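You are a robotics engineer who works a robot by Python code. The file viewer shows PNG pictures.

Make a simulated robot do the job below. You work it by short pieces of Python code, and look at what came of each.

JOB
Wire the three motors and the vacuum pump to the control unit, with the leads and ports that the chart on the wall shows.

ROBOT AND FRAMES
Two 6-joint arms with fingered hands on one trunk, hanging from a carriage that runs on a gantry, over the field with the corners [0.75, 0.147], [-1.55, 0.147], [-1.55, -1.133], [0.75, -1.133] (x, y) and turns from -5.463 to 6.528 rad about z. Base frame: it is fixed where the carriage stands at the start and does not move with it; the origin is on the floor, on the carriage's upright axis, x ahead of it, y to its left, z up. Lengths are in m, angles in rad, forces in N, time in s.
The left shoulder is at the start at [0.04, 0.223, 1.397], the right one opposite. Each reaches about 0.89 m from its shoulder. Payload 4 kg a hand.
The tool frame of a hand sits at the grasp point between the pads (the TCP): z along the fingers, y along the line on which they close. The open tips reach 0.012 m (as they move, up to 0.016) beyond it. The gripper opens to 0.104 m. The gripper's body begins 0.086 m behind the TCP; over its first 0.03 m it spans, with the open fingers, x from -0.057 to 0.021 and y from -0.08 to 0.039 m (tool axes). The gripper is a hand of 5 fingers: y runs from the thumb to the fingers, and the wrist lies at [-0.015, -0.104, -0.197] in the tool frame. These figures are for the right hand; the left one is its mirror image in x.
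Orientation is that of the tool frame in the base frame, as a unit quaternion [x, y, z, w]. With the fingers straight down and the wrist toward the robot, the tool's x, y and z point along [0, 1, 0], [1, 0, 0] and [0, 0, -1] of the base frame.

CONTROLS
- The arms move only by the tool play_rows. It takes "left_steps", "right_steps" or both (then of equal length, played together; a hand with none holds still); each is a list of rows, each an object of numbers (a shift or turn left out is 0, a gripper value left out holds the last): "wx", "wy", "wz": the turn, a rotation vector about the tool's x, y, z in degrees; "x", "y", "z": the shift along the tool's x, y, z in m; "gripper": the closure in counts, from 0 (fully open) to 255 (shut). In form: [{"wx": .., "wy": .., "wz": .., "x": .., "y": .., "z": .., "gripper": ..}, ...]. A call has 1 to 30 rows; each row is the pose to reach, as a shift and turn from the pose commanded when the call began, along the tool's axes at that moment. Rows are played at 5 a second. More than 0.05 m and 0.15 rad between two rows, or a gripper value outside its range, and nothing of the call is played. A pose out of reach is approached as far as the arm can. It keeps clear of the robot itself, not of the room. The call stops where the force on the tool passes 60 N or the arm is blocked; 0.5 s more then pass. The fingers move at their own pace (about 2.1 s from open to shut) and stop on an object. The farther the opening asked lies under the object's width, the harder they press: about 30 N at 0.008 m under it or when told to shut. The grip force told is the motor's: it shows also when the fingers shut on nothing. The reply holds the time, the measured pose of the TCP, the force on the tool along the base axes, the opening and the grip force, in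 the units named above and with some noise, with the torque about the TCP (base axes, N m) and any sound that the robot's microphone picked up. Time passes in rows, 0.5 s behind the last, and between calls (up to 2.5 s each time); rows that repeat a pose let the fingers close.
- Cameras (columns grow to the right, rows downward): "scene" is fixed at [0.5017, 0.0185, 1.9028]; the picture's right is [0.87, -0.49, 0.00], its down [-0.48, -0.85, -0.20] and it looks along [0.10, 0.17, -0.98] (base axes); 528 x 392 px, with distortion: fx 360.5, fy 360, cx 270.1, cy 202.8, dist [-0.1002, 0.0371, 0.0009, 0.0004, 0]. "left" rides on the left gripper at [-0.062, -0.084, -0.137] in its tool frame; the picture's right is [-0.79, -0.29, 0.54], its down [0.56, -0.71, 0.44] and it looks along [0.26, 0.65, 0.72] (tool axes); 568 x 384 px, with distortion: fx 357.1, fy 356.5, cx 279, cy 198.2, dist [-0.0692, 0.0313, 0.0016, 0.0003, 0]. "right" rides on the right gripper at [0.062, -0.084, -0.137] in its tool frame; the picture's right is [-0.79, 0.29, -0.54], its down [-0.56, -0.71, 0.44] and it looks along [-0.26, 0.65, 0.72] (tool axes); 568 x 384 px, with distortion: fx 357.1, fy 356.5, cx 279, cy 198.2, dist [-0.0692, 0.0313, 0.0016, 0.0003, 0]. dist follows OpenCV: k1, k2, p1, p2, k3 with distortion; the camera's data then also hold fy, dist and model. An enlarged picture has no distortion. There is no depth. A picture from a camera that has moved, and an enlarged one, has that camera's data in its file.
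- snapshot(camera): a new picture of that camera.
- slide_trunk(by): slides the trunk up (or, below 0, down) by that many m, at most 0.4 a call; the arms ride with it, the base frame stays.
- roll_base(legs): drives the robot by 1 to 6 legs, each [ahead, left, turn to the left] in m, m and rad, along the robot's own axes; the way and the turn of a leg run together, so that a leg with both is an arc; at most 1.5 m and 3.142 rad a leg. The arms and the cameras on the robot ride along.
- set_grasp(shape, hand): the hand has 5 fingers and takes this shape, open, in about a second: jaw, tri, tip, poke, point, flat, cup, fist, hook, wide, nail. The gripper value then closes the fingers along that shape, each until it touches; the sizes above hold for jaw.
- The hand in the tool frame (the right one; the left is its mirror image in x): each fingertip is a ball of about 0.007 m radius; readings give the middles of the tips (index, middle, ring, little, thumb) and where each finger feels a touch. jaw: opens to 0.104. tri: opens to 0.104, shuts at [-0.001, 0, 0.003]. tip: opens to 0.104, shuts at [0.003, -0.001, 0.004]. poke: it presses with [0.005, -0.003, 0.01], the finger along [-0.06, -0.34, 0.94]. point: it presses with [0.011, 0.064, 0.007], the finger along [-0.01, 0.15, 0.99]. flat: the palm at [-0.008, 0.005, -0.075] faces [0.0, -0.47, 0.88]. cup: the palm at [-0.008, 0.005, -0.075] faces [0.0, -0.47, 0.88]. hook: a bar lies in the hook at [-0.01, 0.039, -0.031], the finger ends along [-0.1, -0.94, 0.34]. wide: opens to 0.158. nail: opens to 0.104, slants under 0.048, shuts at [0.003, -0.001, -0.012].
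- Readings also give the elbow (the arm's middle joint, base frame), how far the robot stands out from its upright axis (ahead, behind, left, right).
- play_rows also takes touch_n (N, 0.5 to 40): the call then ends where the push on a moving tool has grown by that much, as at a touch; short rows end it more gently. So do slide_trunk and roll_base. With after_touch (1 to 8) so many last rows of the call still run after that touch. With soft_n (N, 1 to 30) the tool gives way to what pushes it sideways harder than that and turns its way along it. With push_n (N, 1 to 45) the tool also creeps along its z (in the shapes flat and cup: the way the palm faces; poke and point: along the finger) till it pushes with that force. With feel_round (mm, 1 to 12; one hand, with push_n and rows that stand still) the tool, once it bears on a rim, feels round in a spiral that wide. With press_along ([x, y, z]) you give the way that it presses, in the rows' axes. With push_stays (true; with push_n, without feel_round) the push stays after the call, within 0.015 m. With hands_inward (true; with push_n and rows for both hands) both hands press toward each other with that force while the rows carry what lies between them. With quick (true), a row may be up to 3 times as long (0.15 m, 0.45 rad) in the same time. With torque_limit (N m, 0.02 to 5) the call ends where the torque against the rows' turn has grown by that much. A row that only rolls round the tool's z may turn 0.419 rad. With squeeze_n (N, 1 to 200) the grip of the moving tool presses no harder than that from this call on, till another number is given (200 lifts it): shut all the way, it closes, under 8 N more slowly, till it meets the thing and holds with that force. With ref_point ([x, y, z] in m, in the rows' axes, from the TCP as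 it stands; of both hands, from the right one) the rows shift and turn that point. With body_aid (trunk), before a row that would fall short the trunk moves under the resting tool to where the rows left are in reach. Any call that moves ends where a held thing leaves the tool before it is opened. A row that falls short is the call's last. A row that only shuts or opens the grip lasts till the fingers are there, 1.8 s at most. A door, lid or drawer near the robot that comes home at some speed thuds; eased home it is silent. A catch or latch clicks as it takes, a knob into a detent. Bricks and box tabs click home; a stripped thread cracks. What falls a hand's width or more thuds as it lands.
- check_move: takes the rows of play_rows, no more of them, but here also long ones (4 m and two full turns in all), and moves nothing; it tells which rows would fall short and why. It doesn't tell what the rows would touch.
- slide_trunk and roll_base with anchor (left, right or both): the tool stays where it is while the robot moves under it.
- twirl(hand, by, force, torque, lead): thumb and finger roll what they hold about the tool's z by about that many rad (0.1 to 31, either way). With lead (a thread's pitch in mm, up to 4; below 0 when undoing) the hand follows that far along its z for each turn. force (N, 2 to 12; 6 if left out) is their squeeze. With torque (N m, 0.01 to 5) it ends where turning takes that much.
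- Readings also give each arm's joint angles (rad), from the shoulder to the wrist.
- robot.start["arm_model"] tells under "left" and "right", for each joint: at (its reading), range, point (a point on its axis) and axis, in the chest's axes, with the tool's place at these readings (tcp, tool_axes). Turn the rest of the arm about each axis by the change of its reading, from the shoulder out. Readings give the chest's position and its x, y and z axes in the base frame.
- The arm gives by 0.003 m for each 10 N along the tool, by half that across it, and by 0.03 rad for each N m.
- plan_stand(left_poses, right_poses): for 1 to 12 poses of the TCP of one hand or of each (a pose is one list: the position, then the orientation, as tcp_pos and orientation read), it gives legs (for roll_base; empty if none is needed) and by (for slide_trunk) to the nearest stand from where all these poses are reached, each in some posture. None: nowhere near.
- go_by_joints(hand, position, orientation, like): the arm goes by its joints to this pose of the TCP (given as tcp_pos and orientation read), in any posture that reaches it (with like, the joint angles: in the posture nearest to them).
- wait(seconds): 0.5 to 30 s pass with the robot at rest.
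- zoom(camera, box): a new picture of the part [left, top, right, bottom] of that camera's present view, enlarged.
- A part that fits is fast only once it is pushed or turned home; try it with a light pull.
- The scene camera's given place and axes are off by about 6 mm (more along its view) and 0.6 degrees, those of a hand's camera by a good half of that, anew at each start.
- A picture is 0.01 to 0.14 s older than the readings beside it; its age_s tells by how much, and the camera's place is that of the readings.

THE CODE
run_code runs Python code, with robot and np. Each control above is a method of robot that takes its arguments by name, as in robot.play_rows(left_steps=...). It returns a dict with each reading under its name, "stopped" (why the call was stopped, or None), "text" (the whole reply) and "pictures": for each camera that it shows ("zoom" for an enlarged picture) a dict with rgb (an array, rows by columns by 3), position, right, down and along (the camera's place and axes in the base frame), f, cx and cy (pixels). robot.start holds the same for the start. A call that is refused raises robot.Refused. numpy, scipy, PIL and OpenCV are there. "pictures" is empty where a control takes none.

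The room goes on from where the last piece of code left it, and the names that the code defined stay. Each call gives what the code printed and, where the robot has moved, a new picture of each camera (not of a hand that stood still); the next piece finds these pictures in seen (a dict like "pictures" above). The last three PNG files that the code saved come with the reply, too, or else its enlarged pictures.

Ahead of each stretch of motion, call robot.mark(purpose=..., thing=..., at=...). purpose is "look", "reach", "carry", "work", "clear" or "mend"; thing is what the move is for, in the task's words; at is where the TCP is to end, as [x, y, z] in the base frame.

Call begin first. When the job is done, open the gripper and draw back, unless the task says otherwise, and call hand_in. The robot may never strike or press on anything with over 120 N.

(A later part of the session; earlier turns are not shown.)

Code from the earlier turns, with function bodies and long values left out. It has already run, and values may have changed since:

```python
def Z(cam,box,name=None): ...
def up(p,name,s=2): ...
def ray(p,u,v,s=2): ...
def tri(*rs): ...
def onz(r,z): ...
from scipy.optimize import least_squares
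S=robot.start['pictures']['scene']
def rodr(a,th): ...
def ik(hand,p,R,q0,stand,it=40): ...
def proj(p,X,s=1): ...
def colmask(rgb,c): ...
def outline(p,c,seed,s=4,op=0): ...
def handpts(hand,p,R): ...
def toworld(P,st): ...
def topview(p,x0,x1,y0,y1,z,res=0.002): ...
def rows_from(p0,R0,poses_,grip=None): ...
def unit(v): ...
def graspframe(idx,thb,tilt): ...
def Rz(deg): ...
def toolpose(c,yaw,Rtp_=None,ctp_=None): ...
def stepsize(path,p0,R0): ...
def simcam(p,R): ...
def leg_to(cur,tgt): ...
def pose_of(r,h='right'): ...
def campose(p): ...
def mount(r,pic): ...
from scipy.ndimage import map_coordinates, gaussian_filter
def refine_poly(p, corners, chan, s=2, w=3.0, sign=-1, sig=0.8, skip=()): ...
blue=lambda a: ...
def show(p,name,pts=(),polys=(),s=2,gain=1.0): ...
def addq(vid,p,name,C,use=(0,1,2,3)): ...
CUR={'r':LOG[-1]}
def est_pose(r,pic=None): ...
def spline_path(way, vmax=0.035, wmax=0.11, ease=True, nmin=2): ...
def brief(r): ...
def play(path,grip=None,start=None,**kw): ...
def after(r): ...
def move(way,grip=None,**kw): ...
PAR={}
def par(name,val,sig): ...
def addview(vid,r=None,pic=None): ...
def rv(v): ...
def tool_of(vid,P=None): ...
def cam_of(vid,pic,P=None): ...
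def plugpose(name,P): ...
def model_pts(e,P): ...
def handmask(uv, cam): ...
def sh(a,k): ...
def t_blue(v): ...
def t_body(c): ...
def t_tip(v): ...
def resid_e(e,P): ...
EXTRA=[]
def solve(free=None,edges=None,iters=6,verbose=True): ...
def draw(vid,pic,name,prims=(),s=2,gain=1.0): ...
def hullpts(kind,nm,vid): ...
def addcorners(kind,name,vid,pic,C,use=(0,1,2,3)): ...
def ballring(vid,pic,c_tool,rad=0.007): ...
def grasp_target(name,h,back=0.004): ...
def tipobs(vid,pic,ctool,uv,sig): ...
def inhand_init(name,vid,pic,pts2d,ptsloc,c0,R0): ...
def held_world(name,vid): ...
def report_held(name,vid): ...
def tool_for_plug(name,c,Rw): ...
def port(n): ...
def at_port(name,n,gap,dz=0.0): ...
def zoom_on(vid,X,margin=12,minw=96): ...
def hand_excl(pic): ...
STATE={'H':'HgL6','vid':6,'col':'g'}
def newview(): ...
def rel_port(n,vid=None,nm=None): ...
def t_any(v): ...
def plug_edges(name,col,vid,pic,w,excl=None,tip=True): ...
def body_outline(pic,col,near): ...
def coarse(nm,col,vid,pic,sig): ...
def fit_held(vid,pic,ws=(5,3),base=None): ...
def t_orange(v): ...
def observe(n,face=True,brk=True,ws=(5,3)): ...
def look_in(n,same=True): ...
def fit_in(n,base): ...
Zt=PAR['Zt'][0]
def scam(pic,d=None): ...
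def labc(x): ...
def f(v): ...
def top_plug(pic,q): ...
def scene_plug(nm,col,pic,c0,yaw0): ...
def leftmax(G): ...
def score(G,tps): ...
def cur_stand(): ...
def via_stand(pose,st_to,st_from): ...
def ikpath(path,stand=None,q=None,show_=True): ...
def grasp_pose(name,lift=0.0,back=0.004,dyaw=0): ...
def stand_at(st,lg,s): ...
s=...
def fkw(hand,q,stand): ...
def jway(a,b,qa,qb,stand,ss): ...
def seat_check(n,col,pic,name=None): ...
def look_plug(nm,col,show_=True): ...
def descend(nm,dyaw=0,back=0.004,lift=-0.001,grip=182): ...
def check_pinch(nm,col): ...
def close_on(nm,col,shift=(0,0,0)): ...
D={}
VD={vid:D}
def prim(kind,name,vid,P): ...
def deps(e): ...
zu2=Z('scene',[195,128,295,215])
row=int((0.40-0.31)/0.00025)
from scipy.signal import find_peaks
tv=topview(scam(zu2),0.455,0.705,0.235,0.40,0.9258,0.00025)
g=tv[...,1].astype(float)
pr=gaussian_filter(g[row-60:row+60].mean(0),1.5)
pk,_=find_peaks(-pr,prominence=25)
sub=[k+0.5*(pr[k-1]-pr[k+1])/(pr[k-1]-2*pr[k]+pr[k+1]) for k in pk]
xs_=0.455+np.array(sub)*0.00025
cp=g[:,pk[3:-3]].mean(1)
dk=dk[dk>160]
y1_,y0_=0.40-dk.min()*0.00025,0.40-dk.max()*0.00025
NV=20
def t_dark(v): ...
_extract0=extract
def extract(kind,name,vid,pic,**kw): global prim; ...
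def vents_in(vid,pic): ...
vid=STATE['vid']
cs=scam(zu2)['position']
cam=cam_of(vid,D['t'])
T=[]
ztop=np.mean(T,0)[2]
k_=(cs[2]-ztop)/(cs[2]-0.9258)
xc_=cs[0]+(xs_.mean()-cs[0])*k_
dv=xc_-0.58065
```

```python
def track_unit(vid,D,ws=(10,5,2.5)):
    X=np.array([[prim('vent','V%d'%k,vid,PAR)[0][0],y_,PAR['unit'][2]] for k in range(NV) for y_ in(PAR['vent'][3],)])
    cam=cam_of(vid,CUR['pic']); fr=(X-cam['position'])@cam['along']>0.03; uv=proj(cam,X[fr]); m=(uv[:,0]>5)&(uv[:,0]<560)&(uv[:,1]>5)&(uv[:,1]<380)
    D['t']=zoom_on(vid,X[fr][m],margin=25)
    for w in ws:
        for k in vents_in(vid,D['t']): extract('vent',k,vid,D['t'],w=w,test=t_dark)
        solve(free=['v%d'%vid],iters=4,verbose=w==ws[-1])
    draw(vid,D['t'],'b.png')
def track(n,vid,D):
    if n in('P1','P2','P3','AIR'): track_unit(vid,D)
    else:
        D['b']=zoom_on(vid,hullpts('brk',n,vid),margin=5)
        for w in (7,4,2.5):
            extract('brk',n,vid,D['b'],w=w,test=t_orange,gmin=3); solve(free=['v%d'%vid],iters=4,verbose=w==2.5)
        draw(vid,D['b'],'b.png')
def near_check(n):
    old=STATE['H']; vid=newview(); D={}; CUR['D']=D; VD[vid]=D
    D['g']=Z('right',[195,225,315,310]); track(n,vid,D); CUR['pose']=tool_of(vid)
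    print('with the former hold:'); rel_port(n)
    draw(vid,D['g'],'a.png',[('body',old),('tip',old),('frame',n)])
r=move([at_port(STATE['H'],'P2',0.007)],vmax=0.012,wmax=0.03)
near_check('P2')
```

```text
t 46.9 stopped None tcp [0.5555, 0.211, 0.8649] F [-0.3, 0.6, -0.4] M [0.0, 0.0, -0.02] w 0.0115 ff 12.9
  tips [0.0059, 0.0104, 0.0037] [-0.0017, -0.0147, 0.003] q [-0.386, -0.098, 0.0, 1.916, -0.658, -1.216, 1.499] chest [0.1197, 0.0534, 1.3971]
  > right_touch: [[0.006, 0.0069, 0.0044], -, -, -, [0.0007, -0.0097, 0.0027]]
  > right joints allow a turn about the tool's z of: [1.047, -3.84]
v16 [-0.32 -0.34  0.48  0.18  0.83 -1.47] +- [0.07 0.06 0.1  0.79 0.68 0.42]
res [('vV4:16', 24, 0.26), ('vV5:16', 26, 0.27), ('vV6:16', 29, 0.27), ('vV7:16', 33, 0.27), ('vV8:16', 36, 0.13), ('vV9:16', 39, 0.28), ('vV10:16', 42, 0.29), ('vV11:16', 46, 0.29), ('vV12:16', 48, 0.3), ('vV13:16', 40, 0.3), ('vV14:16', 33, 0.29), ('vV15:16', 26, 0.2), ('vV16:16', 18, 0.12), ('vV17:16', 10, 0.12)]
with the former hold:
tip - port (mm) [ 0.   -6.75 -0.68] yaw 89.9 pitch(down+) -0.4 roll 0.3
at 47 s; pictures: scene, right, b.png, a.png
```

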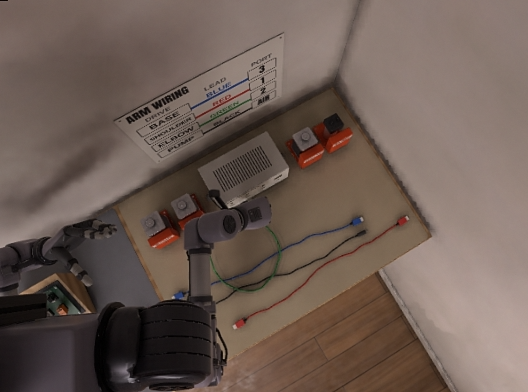

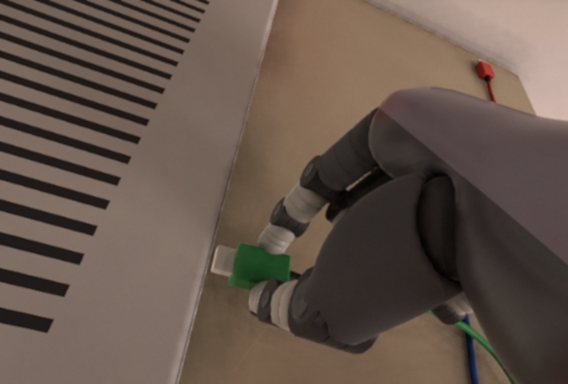

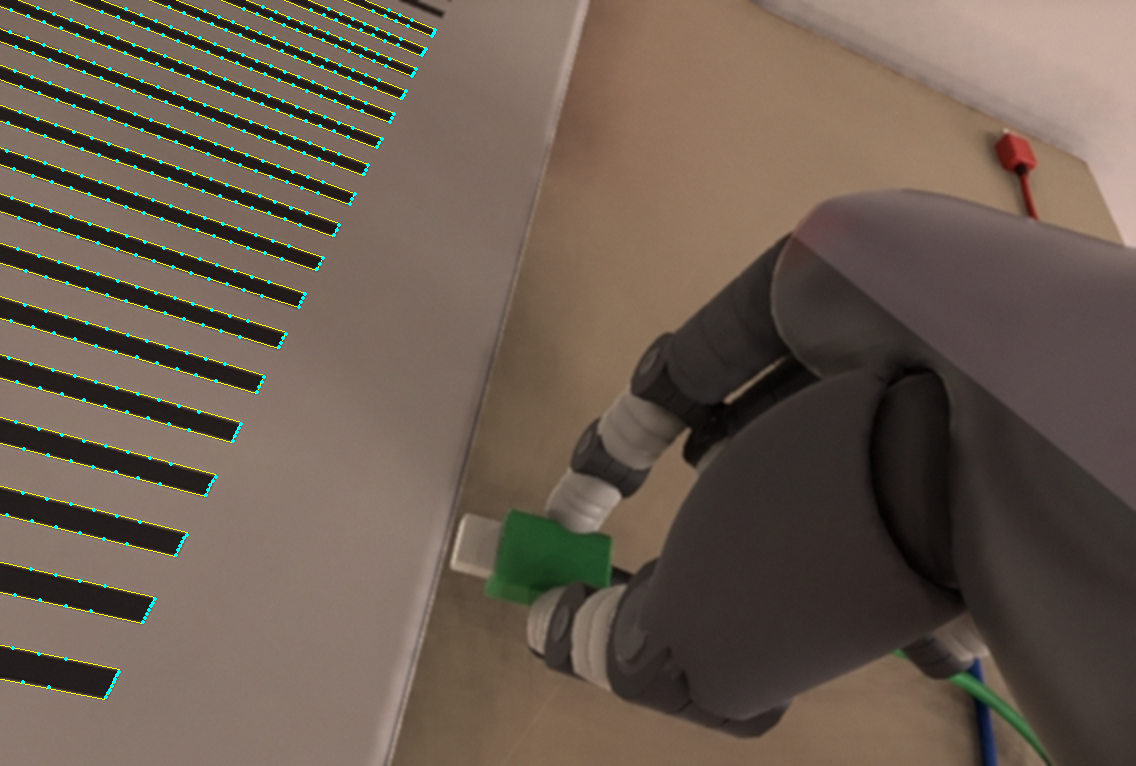

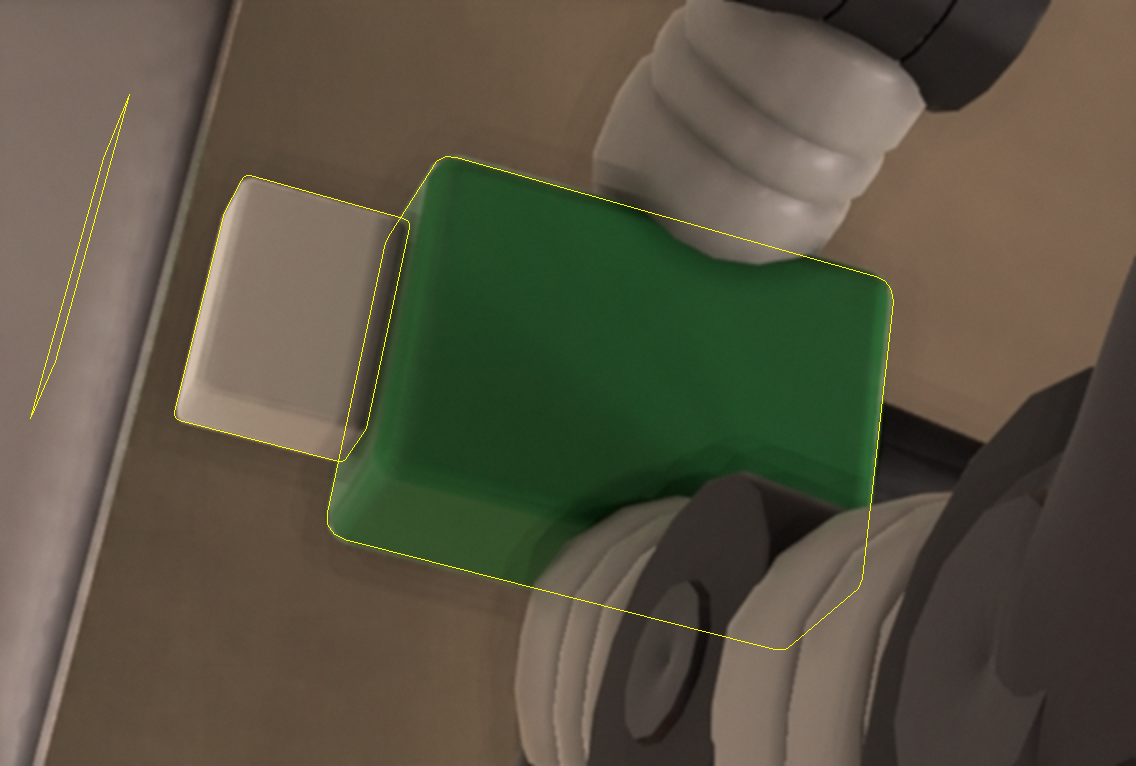

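```python
def insert(n,extra=0.005,force=14,g0=None,comp=0.0015):
    nm=STATE['H']; L=STATE.get('len',0.009)
    c,Rw=held_world(nm,STATE['vid']); g=PAR['Y'][0]-(c+Rw[:,0]*STATE.get('reach',0.022))[1]
    gs=list(np.arange(g-0.002,0.0005,-0.002))+list(np.arange(-0.0003,-L-extra-1e-4,-0.00137))
    path=[at_port(nm,n,x_,dz=comp*np.clip((-x_-0.002)/0.009,0,1)) for x_ in gs]
    return play(path,touch_n=force)
def after_in(n,box=None):
    vid=newview(); D={}; CUR['D']=D; VD[vid]=D
    D['g']=Z('right',[195,225,315,310]); track(n,vid,D); CUR['pose']=tool_of(vid); rel_port(n)
    draw(vid,D['g'],'a.png',[('body',STATE['H']),('frame',n)])
    u,v=proj(scam(S),port(n))[0]; D['s']=Z('scene',[int(u-33),int(v-22),int(u+33),int(v+27)]); up(D['s'],'b.png')
robot.mark(purpose="work",thing="green lead's plug into port 2",at=at_port(STATE['H'],'P2',-0.009)[0].round(3).tolist())
r=insert('P2'); after_in('P2')
```

```text
t 50.1 stopped None tcp [0.5571, 0.2259, 0.867] F [3.9, -11.0, 1.0] M [-0.05, -0.05, -0.06] w 0.0092 ff 30.2
  tips [0.0067, 0.0115, 0.0037] [-0.0038, -0.0116, 0.002] q [-0.332, -0.126, 0.0, 1.881, -0.689, -1.234, 1.477] chest [0.1202, 0.0553, 1.3972]
  > right_touch: [[0.0054, 0.0097, 0.0041], -, -, -, [-0.0021, -0.0073, 0.0019]]
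  > right joints allow a turn about the tool's z of: [1.047, -3.665]
v17 [ 0.34 -0.12 -0.45  0.47  1.82 -1.66] +- [0.07 0.05 0.09 0.72 0.59 0.42]
res [('vV6:17', 42, 0.28), ('vV7:17', 45, 0.29), ('vV8:17', 48, 0.28), ('vV9:17', 52, 0.28), ('vV10:17', 53, 0.28), ('vV11:17', 56, 0.28), ('vV12:17', 56, 0.28), ('vV13:17', 54, 0.29), ('vV14:17', 48, 0.3), ('vV15:17', 42, 0.29), ('vV16:17', 34, 0.11), ('vV17:17', 28, 0.11), ('vV18:17', 20, 0.11), ('vV19:17', 14, 0.2)]
tip - port (mm) [1.83 8.31 1.06] yaw 90.2 pitch(down+) 0.5 roll -0.2
at 50 s; pictures: scene, right, a.png, b.png
```

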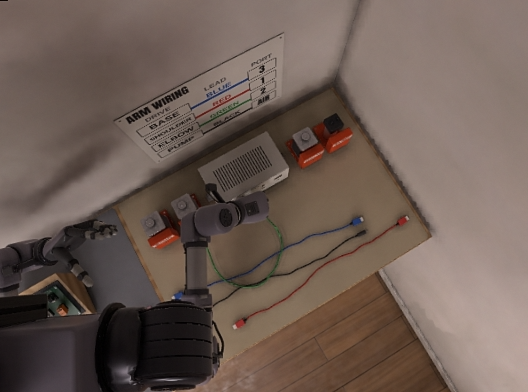

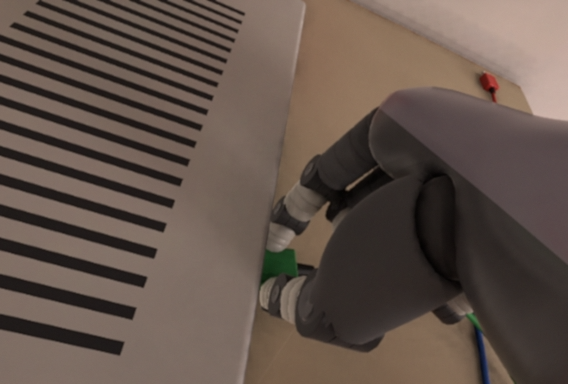

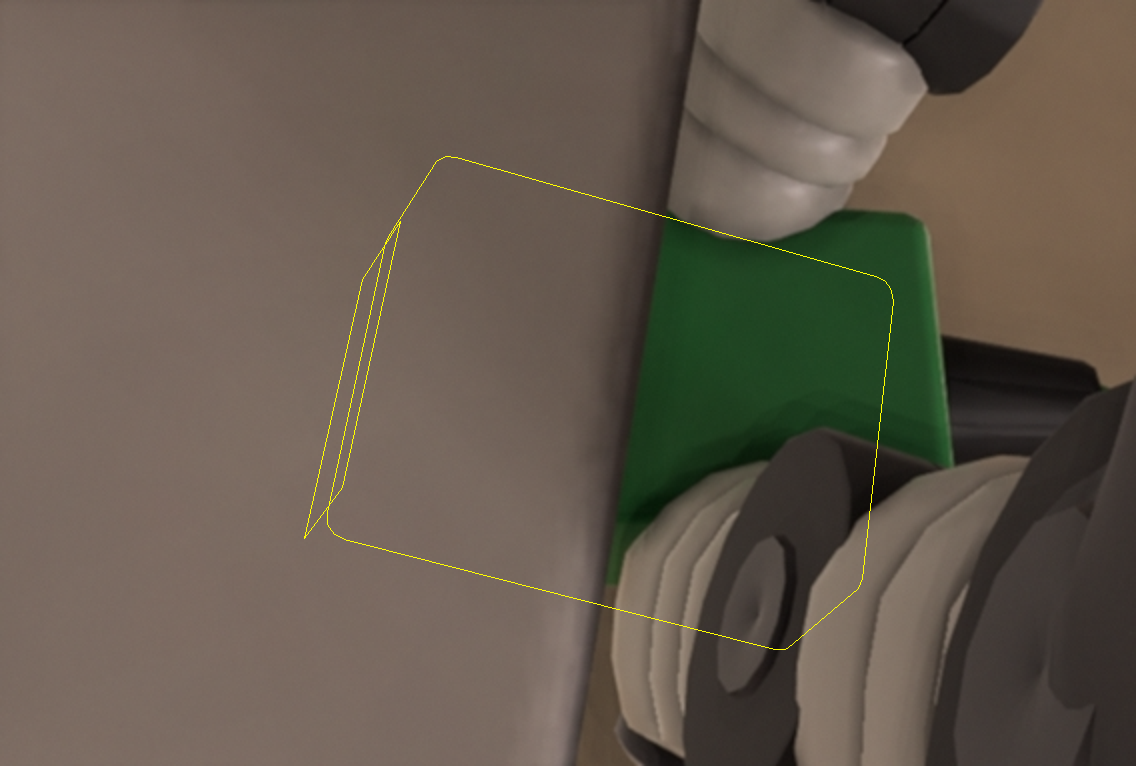

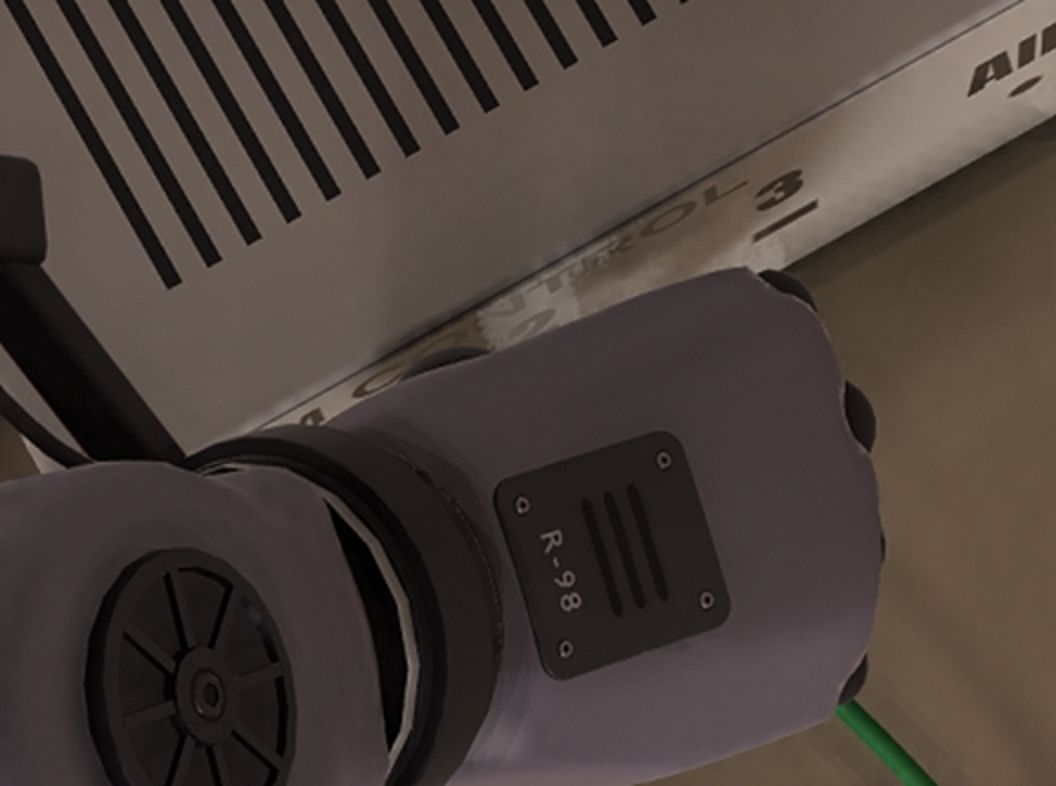

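```python
def fit_seated(n,corner,rear2,far2=None):
    # plug with its tip in the port: unknown depth, yaw, pitch; from the rear top edge and far rear corner
    vid=STATE['vid']; cam=cam_of(vid,CUR['D']['g']); P0=port(n)
    def pose(v):
        R=Rz(90+v[1])@rodr([0,1,0],np.radians(v[2])); e=P0+[0,v[0]/2,0]      # middle of the part inside
        return e-R[:,0]*(0.022-v[0]/2),R
    def f(v):
        c,R=pose(v); a=proj(cam,c+R@[-0.0128,-0.0087,0.0052],2)[0]; b=proj(cam,c+R@[-0.0128,0.0087,0.0052],2)[0]
        t=unit(b-a); return np.r_[(a-corner)/3,np.cross(t,np.array(rear2)-a)/2,v[2]/3]
    s_=least_squares(f,[0.006,0,0],x_scale=[0.001,1,1]); c,R=pose(s_.x); print('depth %.1f mm yaw %.1f pitch %.1f'%(s_.x[0]*1000,s_.x[1],s_.x[2]),s_.fun.round(1),'centre-port',(c-P0)*1000); return c,R
c,Rw=fit_seated('P2',(926,215),(953,460))
```

```text
depth 4.1 mm yaw 12.5 pitch 0.7 [-0.1  0.1  0.1  0.2] centre-port [  4.3263 -17.4634   0.2561]
at 50 s; pictures: none, as the robot has not moved
```

```python
def about(pose,c,deg,shift):
    p,R=pose; A=Rz(deg); return A@(p-c)+c+np.array(shift),A@R
pin=c+Rw@[-0.0045,0,0]
path=[about(CUR['pose'],pin,-7*s_,np.array([-0.002,-0.004,-0.0005])*s_) for s_ in (0.35,0.7,1)]
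r=play(path); after_in('P2')
```

```text
t 51.1 stopped None tcp [0.5546, 0.224, 0.867] F [-0.1, -8.2, 0.0] M [-0.01, -0.01, -0.03] w 0.0093 ff 30.6
  tips [0.0067, 0.0115, 0.0037] [-0.0023, -0.0117, 0.0019] q [-0.311, -0.152, 0.0, 1.859, -0.738, -1.299, 1.578] chest [0.1211, 0.0545, 1.3974]
  > right_touch: [[0.0056, 0.0085, 0.0037], -, -, -, [-0.0003, -0.0077, 0.0025]]
  > right joints allow a turn about the tool's z of: [1.047, -3.84]
Traceback (most recent call last):
  File "code63", line 11, in track
    if n in('P1','P2','P3','AIR'): track_unit(vid,D)
                                   ~~~~~~~~~~^^^^^^^
  File "code63", line 5, in track_unit
    D['t']=zoom_on(vid,X[fr][m],margin=25)
           ~~~~~~~^^^^^^^^^^^^^^^^^^^^^^^^
  File "code39", line 9, in zoom_on
    return Z('right',[int(x0),int(y0),int(x0+w),int(y0+h)])
  File "code1", line 8, in Z
    r=robot.zoom(camera=cam,box=box)
Refused: -42 is not a number from 0 to 568
at 51 s; pictures: scene, right, 148_zoom.png
```

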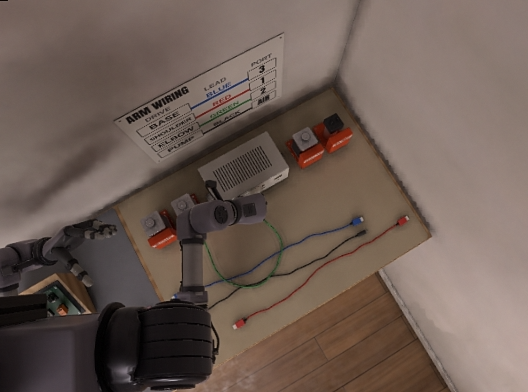

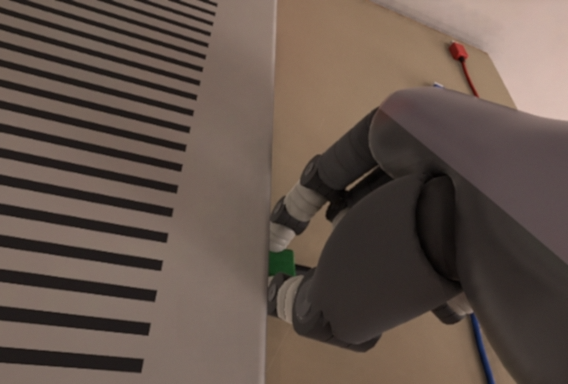

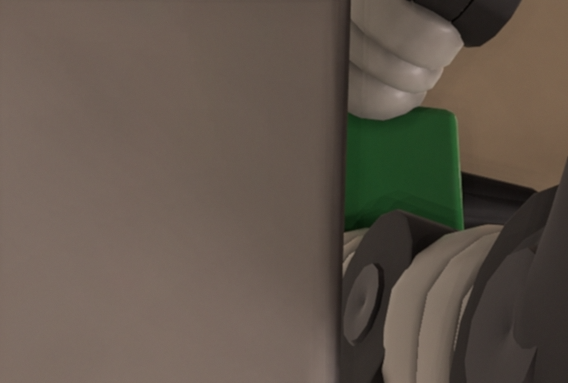

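```python
def zoom_on(vid,X,margin=12,minw=96):
    cam=cam_of(vid,CUR['pic']); uv=proj(cam,X); lo=uv.min(0)-margin; hi=uv.max(0)+margin; c=(lo+hi)/2
    w=min(568,max(hi[0]-lo[0],(hi[1]-lo[1])*568/384,minw)); h=w*384/568
    x0=np.clip(c[0]-w/2,0,568-w); y0=np.clip(c[1]-h/2,0,384-h)
    return Z('right',[int(x0),int(y0),min(568,int(x0+w)),min(384,int(y0+h))])
vid=STATE['vid']; D=CUR['D']; track('P2',vid,D); CUR['pose']=tool_of(vid); rel_port('P2')
def rear_edge(col):
    # rear top edge and far rear corner of the held plug, from its colour outline
    pic=CUR['D']['g']; ol=body_outline(pic,col,np.array([400,190.]))
    xm=ol[:,0].max(); e=ol[ol[:,0]>xm-22]; e=e[(e[:,1]>e[:,1].min()+14)&(e[:,1]<e[:,1].max()-6)]
    ys=np.unique(e[:,1]//4); e=np.array([e[e[:,1]//4==k][np.argmax(e[e[:,1]//4==k][:,0])] for k in ys])
    co=least_squares(lambda c:c[0]*(e[:,1]-180)+c[1]-e[:,0],[0,xm],loss='cauchy').x
    top=ol[(ol[:,0]>xm-40)&(np.abs(ol[:,0]-(co[0]*(ol[:,1]-180)+co[1]-9))<3)]; y0=top[:,1].min()+2
    fx=lambda y:co[0]*(y-180)+co[1]+1.0
    return (2*fx(y0),2*y0),(2*fx(y0+110),2*(y0+110))
a,b=rear_edge('g'); print(a,b); c,Rw=fit_seated('P2',a,b); show(D['g'],'a.png',pts=[np.array(a)/2,np.array(b)/2])
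```

```text
v18 [-0.62  0.13 -0.19  0.14  0.83 -0.32] +- [0.06 0.05 0.09 0.75 0.6  0.41]
res [('vV6:18', 38, 0.29), ('vV7:18', 40, 0.28), ('vV8:18', 42, 0.28), ('vV9:18', 45, 0.28), ('vV10:18', 47, 0.29), ('vV11:18', 50, 0.29), ('vV12:18', 53, 0.3), ('vV13:18', 53, 0.29), ('vV14:18', 51, 0.29), ('vV15:18', 42, 0.29), ('vV16:18', 33, 0.28), ('vV17:18', 24, 0.13), ('vV18:18', 15, 0.13), ('vV19:18', 6, 0.1)]
tip - port (mm) [1.51 7.17 0.72] yaw 83.3 pitch(down+) 0.4 roll 0.2
(np.float64(912.612569597109), np.float64(224.0)) (np.float64(930.7336805411624), np.float64(444.0))
depth 4.0 mm yaw 3.6 pitch -2.3 [ 0.4 -0.2 -0.3 -0.8] centre-port [  1.2582 -17.943   -0.8004]
at 51 s; pictures: b.png, a.png
```

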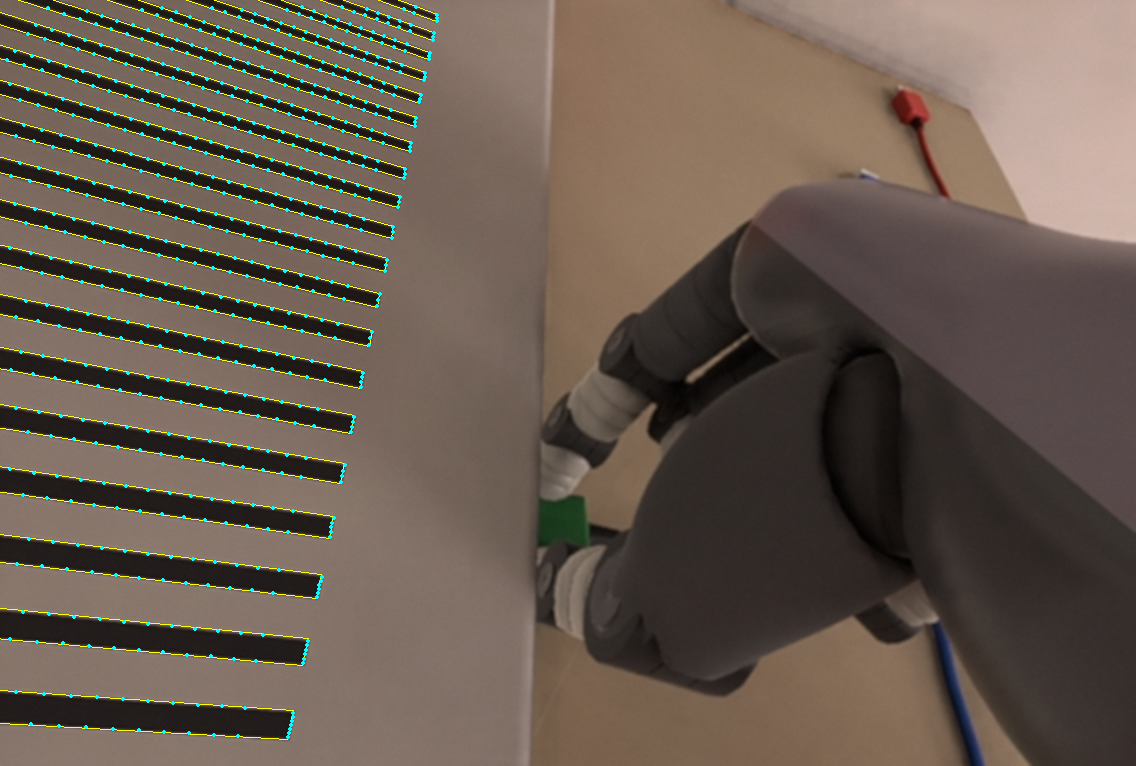

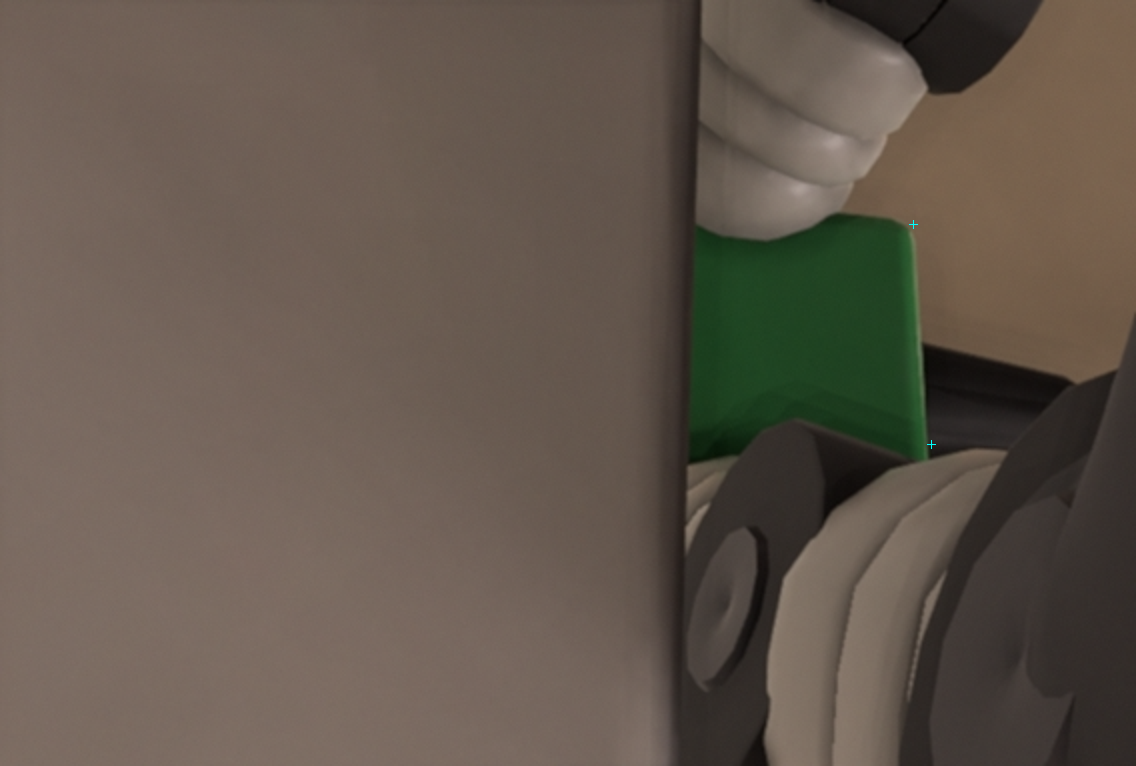

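```python
pin=c+Rw@[-0.0045,0,0]
path=[about(CUR['pose'],pin,-2*min(1,k/3),np.array([-0.002*min(1,k/3),0.001*k,0.0003*min(1,k/3)])) for k in range(1,9)]
r=play(path,touch_n=12); after_in('P2')
a,b=rear_edge('g'); c,Rw=fit_seated('P2',a,b)
```

```text
t 53.0 stopped None tcp [0.552, 0.2288, 0.8664] F [-0.5, -14.8, 1.3] M [-0.01, 0.01, 0.01] w 0.0098 ff 29.5
  tips [0.007, 0.0129, 0.0043] [-0.0009, -0.0122, 0.0024] q [-0.284, -0.171, 0.0, 1.833, -0.77, -1.321, 1.602] chest [0.12, 0.0528, 1.397]
  > right_touch: [[0.0061, 0.0092, 0.0046], -, -, -, [-0.0007, -0.0081, 0.003]]
  > right joints allow a turn about the tool's z of: [1.047, -3.84]
  > heard: snap
v19 [-0.66  0.12 -0.31  0.71  1.73 -0.65] +- [0.07 0.04 0.09 0.74 0.6  0.43]
res [('vV6:19', 41, 0.29), ('vV7:19', 43, 0.28), ('vV8:19', 45, 0.28), ('vV9:19', 47, 0.28), ('vV10:19', 49, 0.28), ('vV11:19', 52, 0.28), ('vV12:19', 53, 0.29), ('vV13:19', 55, 0.29), ('vV14:19', 52, 0.2), ('vV15:19', 42, 0.2), ('vV16:19', 33, 0.29), ('vV17:19', 23, 0.11), ('vV18:19', 14, 0.2), ('vV19:19', 11, 9.32)]
tip - port (mm) [ 0.45 10.88 -0.17] yaw 81.3 pitch(down+) 1.0 roll -0.1
depth 8.3 mm yaw -1.4 pitch -2.3 [ 0.4 -0.2 -0.3 -0.8] centre-port [ -0.4396 -13.6841  -0.7055]
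at 53 s; pictures: scene, right, a.png, b.png
```

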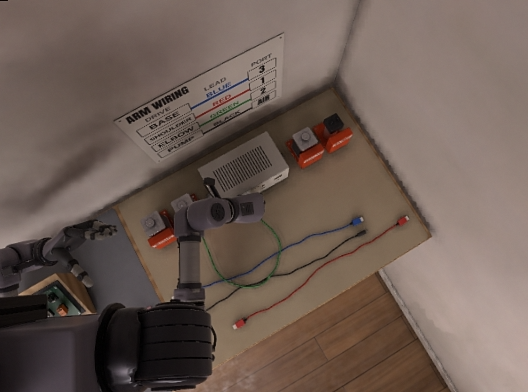

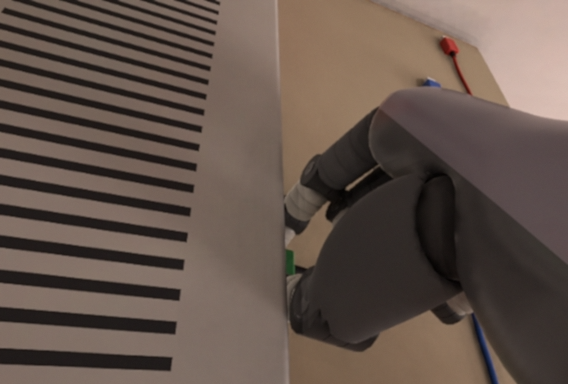

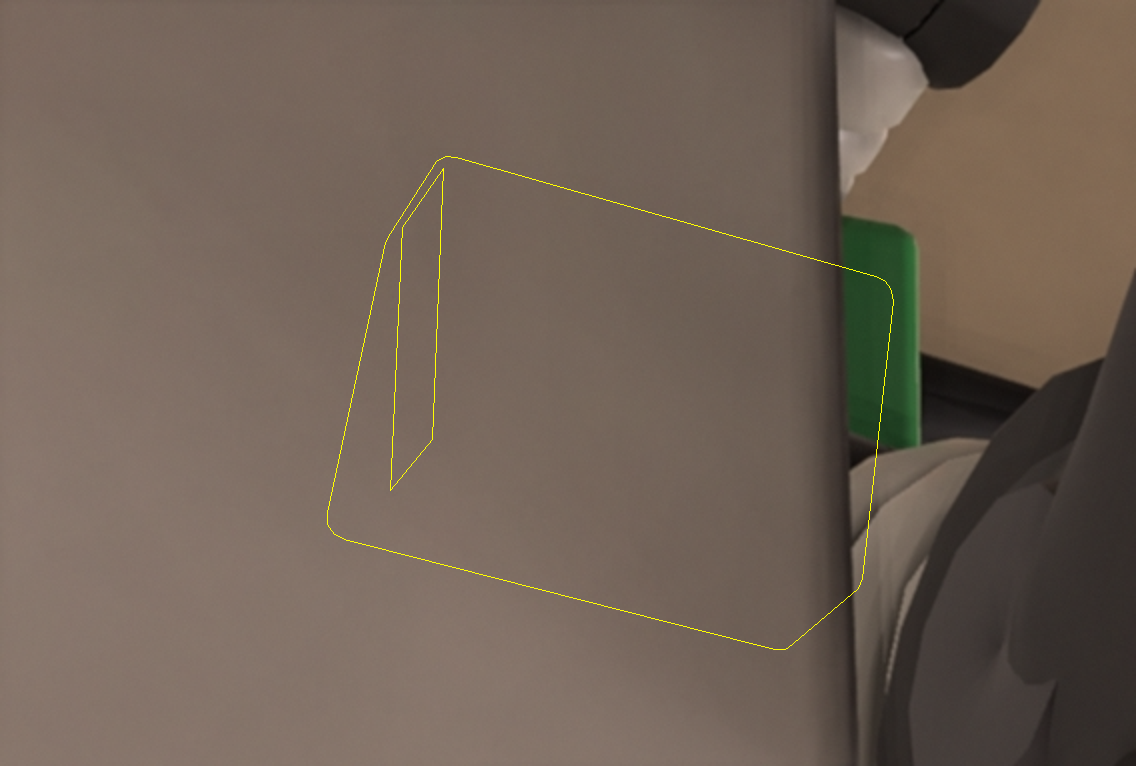

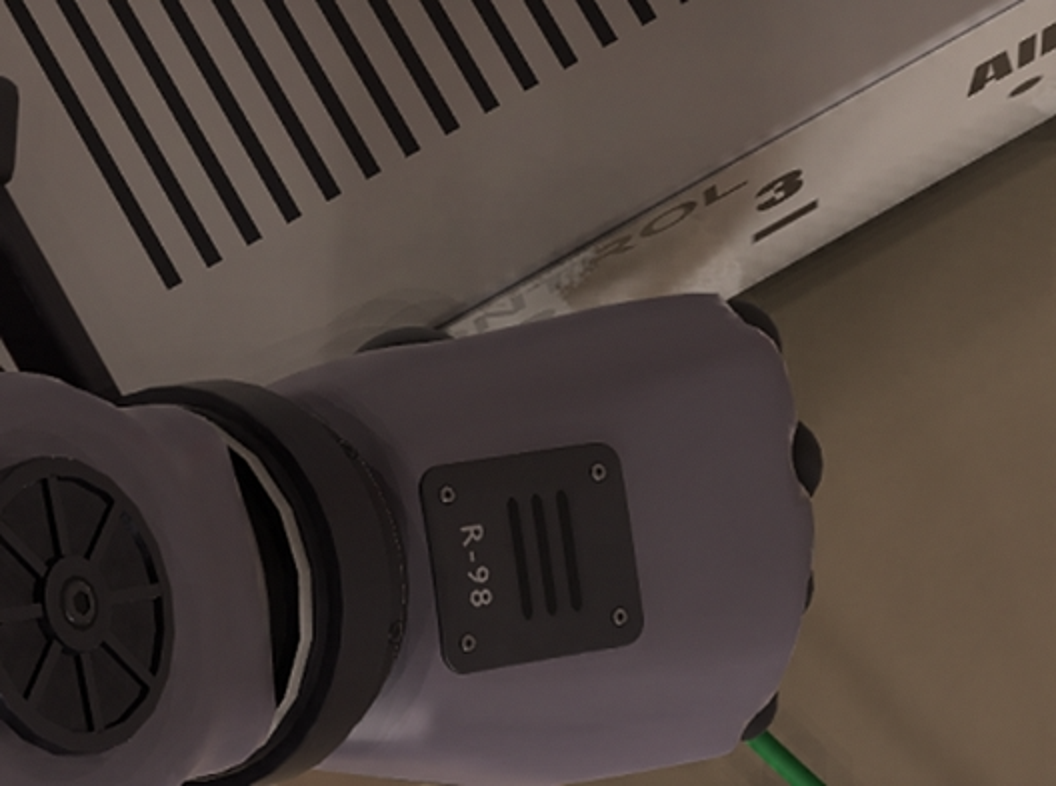

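```python
def pull_test(c,Rw,back,dx=0.0,dyaw=0,dz=0,force=None):
    pin=c+Rw@[-0.0045,0,0]; F0=abs(CUR['r']['right_ft_force'][1])
    ss=[0.25,0.5,0.7,0.85,0.95,1,1]
    path=[about(CUR['pose'],pin,dyaw*min(1,s_/0.7),np.array([dx*min(1,s_/0.7),-back*s_,dz*min(1,s_/0.7)])) for s_ in ss]
    return play(path,touch_n=force or F0+3.5)
r=pull_test(c,Rw,0.0105,dx=0.003,dyaw=5,dz=-0.001); after_in('P2')
a,b=rear_edge('g'); c,Rw=fit_seated('P2',a,b)
zs=Z('scene',[335,195,401,244]); up(zs,'c.png'); scene_plug('TbR','b',zs,[0.803,0.0214],-8)
```

```text
t 54.7 stopped None tcp [0.5544, 0.2258, 0.8661] F [-2.0, 0.5, 1.1] M [0.04, -0.01, 0.16] w 0.0103 ff 30.3
  tips [0.0073, 0.0118, 0.0043] [0.0024, -0.0128, 0.003] q [-0.326, -0.141, 0.0, 1.869, -0.717, -1.262, 1.539] chest [0.1199, 0.0539, 1.3966]
  > right_touch: [[0.0063, 0.0085, 0.0044], -, -, -, [0.0028, -0.009, 0.003]]
  > right joints allow a turn about the tool's z of: [1.047, -3.84]
v20 [-0.84  0.57 -0.16  0.17  1.31  1.17] +- [0.07 0.05 0.09 0.74 0.62 0.4 ]
res [('vV6:20', 41, 0.27), ('vV7:20', 43, 0.28), ('vV8:20', 46, 0.28), ('vV9:20', 49, 0.28), ('vV10:20', 52, 0.28), ('vV11:20', 53, 0.29), ('vV12:20', 56, 0.3), ('vV13:20', 53, 0.3), ('vV14:20', 46, 0.3), ('vV15:20', 38, 0.29), ('vV16:20', 30, 0.2), ('vV17:20', 21, 0.12), ('vV18:20', 13, 0.28), ('vV19:20', 5, 0.12)]
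tip - port (mm) [-0.52  8.63 -0.54] yaw 86.3 pitch(down+) 0.1 roll 0.1
depth 8.5 mm yaw 0.4 pitch -4.0 [ 0.7 -0.3 -0.4 -1.3] centre-port [  0.1379 -13.4752  -1.232 ]
TbR [0.803  0.0215] -7.5 0.3
at 55 s; pictures: scene, right, a.png, b.png, c.png
```

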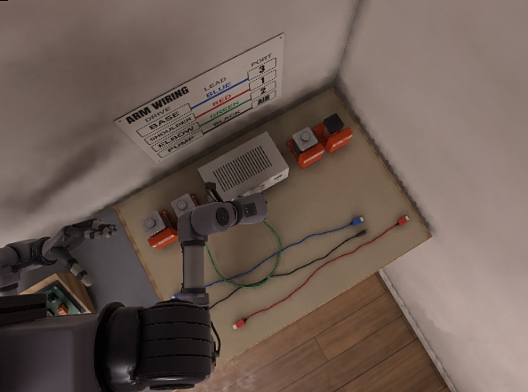

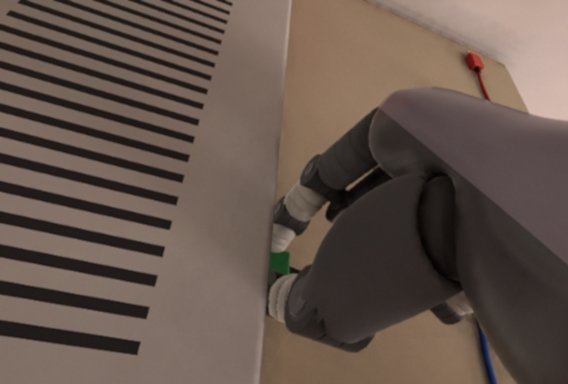

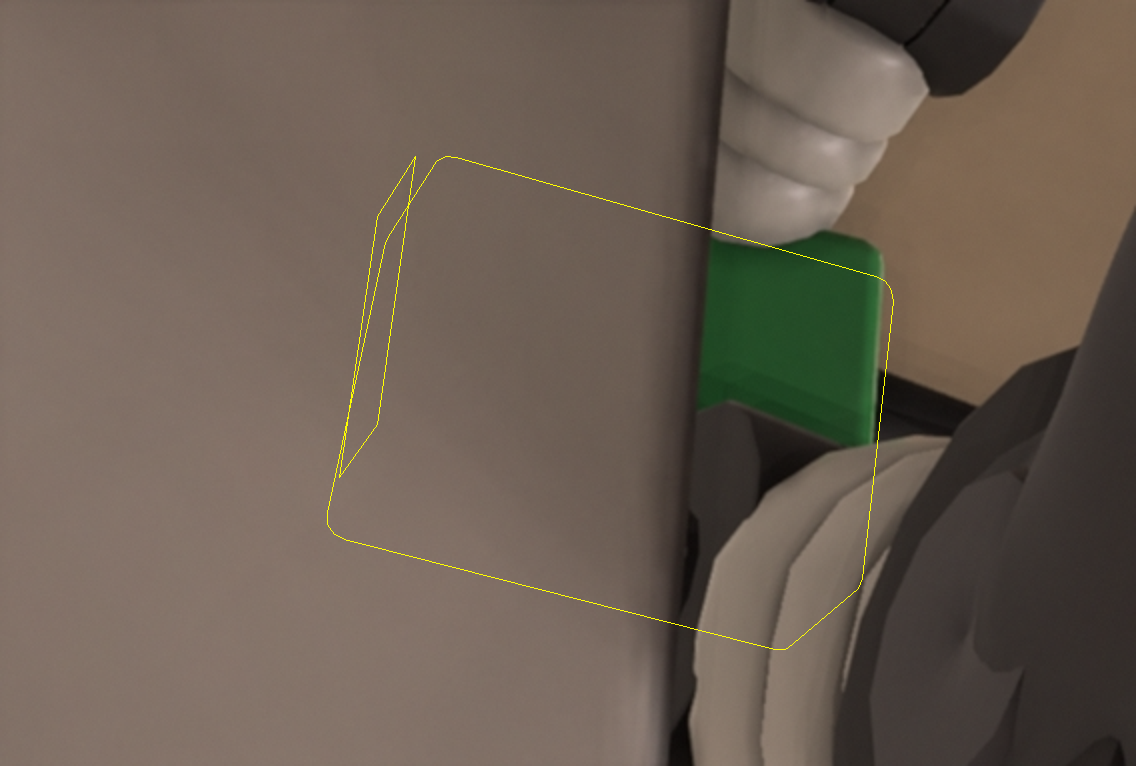

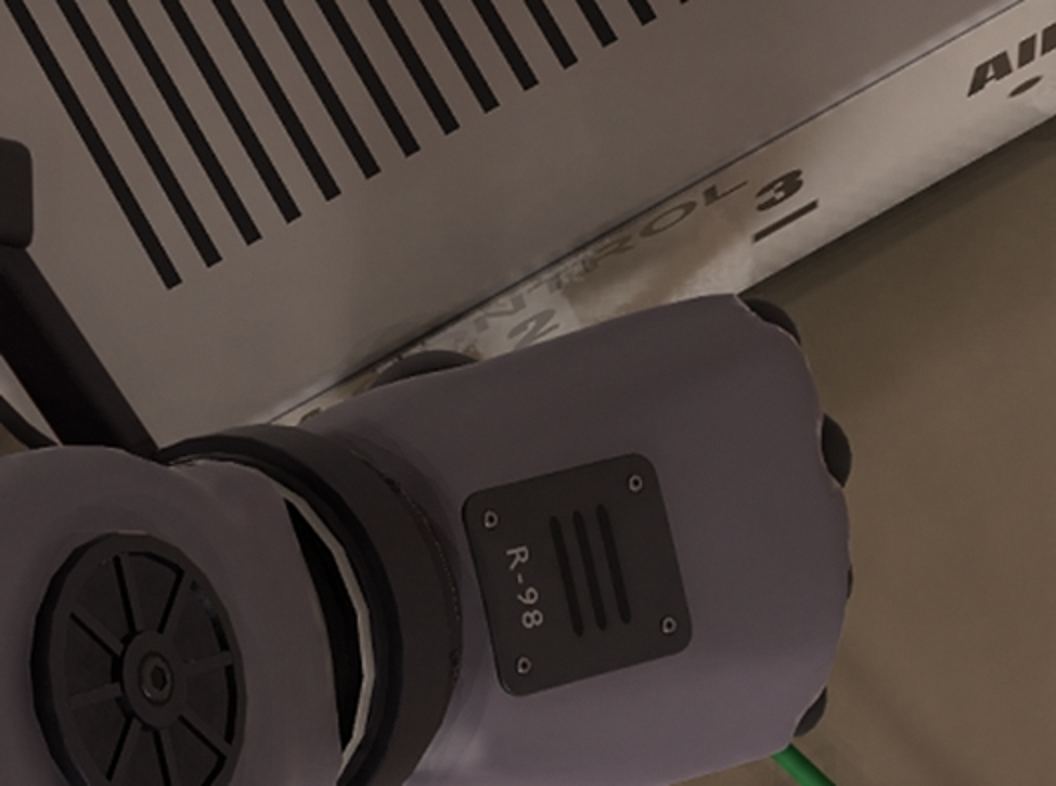

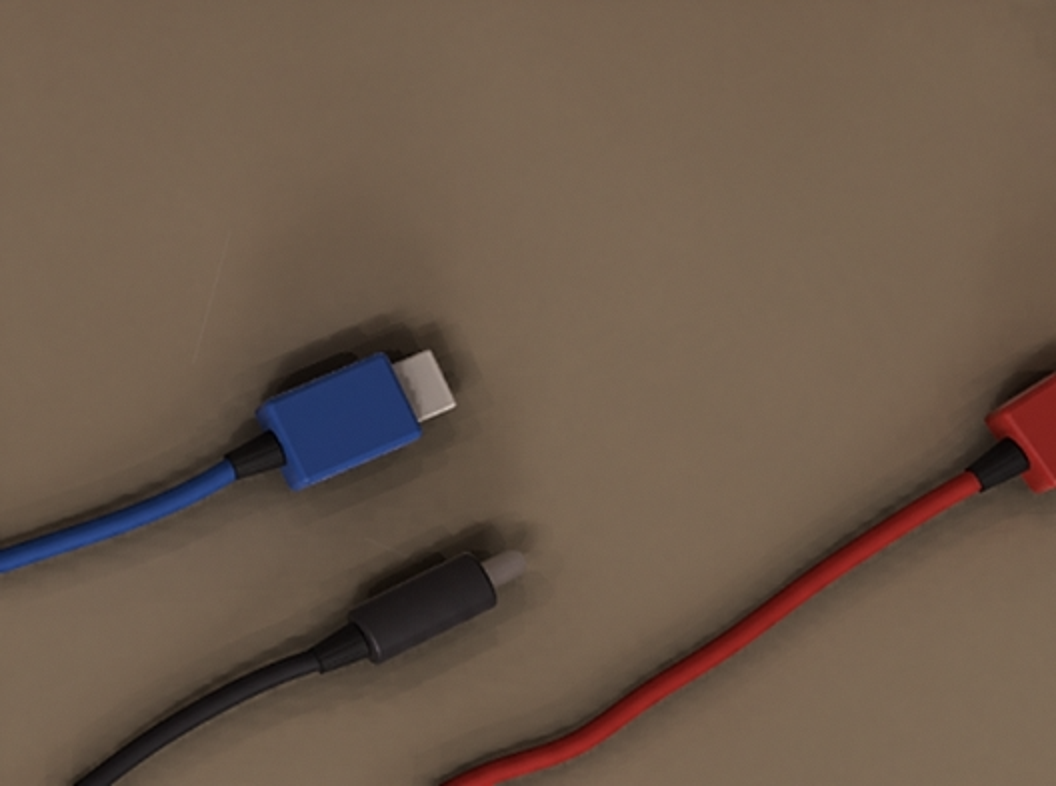

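```python
st=cur_stand()
for dy in (0,-4):
    for lift in (0,0.05): print(dy,lift,ik('right',*grasp_pose('TbR',lift,dyaw=dy),[0.4,0.5,0,0.7,0,-1.6,2.7],st))
kR=np.array([onz(ray(scam(zs),*q),Zt+0.006) for q in ((363,635),(484,578),(524,560))]); print('black',kR)
def leave_path(hov,qguess,pull=0.0,bump=(0.022,0.02,0.011),side=-0.025):
    p,R=CUR['pose']; st=cur_stand(); pre=[]
    if pull: pre=[(p+[0,-pull*0.6,0],R),(p+[0,-pull,0],R)]; p=p+[0,-pull,0]
    w1=(p+[0,-0.005,0.025],R,0.013)
    qa=ikpath([w1[:2]],show_=False); qb=ik('right',*hov,qguess,st)[0]; S3=(0.25,0.5,0.75)
    mids=[(a+[0,side*np.sin(np.pi*s_),dz],b) for (a,b),s_,dz in zip(jway(w1,hov,qa,qb,st,S3),S3,bump)]
    path=pre+[(p,R)]+spline_path([(p,R),w1]+mids+[hov],wmax=0.125)
    print(len(path),stepsize(path,*CUR['pose'])); ikpath(path); print(np.array([a for a,b in path]).round(3).T)
    return path,len(pre)
hov=grasp_pose('TbR',0.045)
path,npre=leave_path(hov,[0.3,0.5,0,1,0,-1.8,2.7],pull=0.0018)
print(robot.check_move(right_steps=rows_from(*CUR['pose'],path))['text'])
```

```text
0 0 (array([ 0.0346,  0.5901,  0.    ,  1.174 ,  0.2325, -1.8275,  2.9381]), np.float64(9.05081528386796e-06), np.float64(0.06390263541325591), np.float64(0.08300786801612814))
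0 0.05 (array([-0.0433,  0.6878,  0.    ,  1.3911,  0.3605, -1.9701,  3.002 ]), np.float64(0.00018743654645207524), np.float64(0.0), np.float64(0.07931907623532143))
-4 0 (array([ 0.0658,  0.5917,  0.    ,  1.1351,  0.2588, -1.8433,  2.9826]), np.float64(4.8242911323332915e-06), np.float64(0.01937521632231265), np.float64(0.07911094130813379))
-4 0.05 (array([-0.0144,  0.688 ,  0.    ,  1.3575,  0.3887, -1.9883,  3.002 ]), np.float64(0.014739717781479266), np.float64(0.0), np.float64(0.0775504137366243))
black [[ 0.7847 -0.0158  0.8271]
 [ 0.8107 -0.0181  0.8271]
 [ 0.8192 -0.019   0.8271]]
22 (np.float64(0.0259), 0.1209)
ik: min margin 0.01 min sv 0.080 max err 0.0002 end q [-0.04  0.68  0.    1.37  0.35 -1.96  2.99]
[[0.553 0.553 0.553 0.553 0.553 0.553 0.559 0.574 0.592 0.608 0.627 0.646 0.665 0.684 0.703 0.721 0.737 0.751 0.764 0.776 0.786 0.795]
 [0.225 0.224 0.224 0.223 0.222 0.219 0.212 0.2   0.185 0.171 0.156 0.14  0.125 0.111 0.096 0.083 0.071 0.059 0.048 0.039 0.03  0.023]
 [0.866 0.866 0.866 0.877 0.887 0.891 0.887 0.879 0.87  0.862 0.852 0.845 0.844 0.844 0.844 0.844 0.845 0.849 0.855 0.863 0.87  0.878]]
every row is in reach
right fingertips at the last pose, as now bent (base frame): [[0.799, 0.008, 0.877], [0.773, 0.031, 0.933], [0.757, 0.04, 0.935], [0.742, 0.048, 0.936], [0.803, 0.033, 0.877]]
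at 55 s; pictures: scene
```

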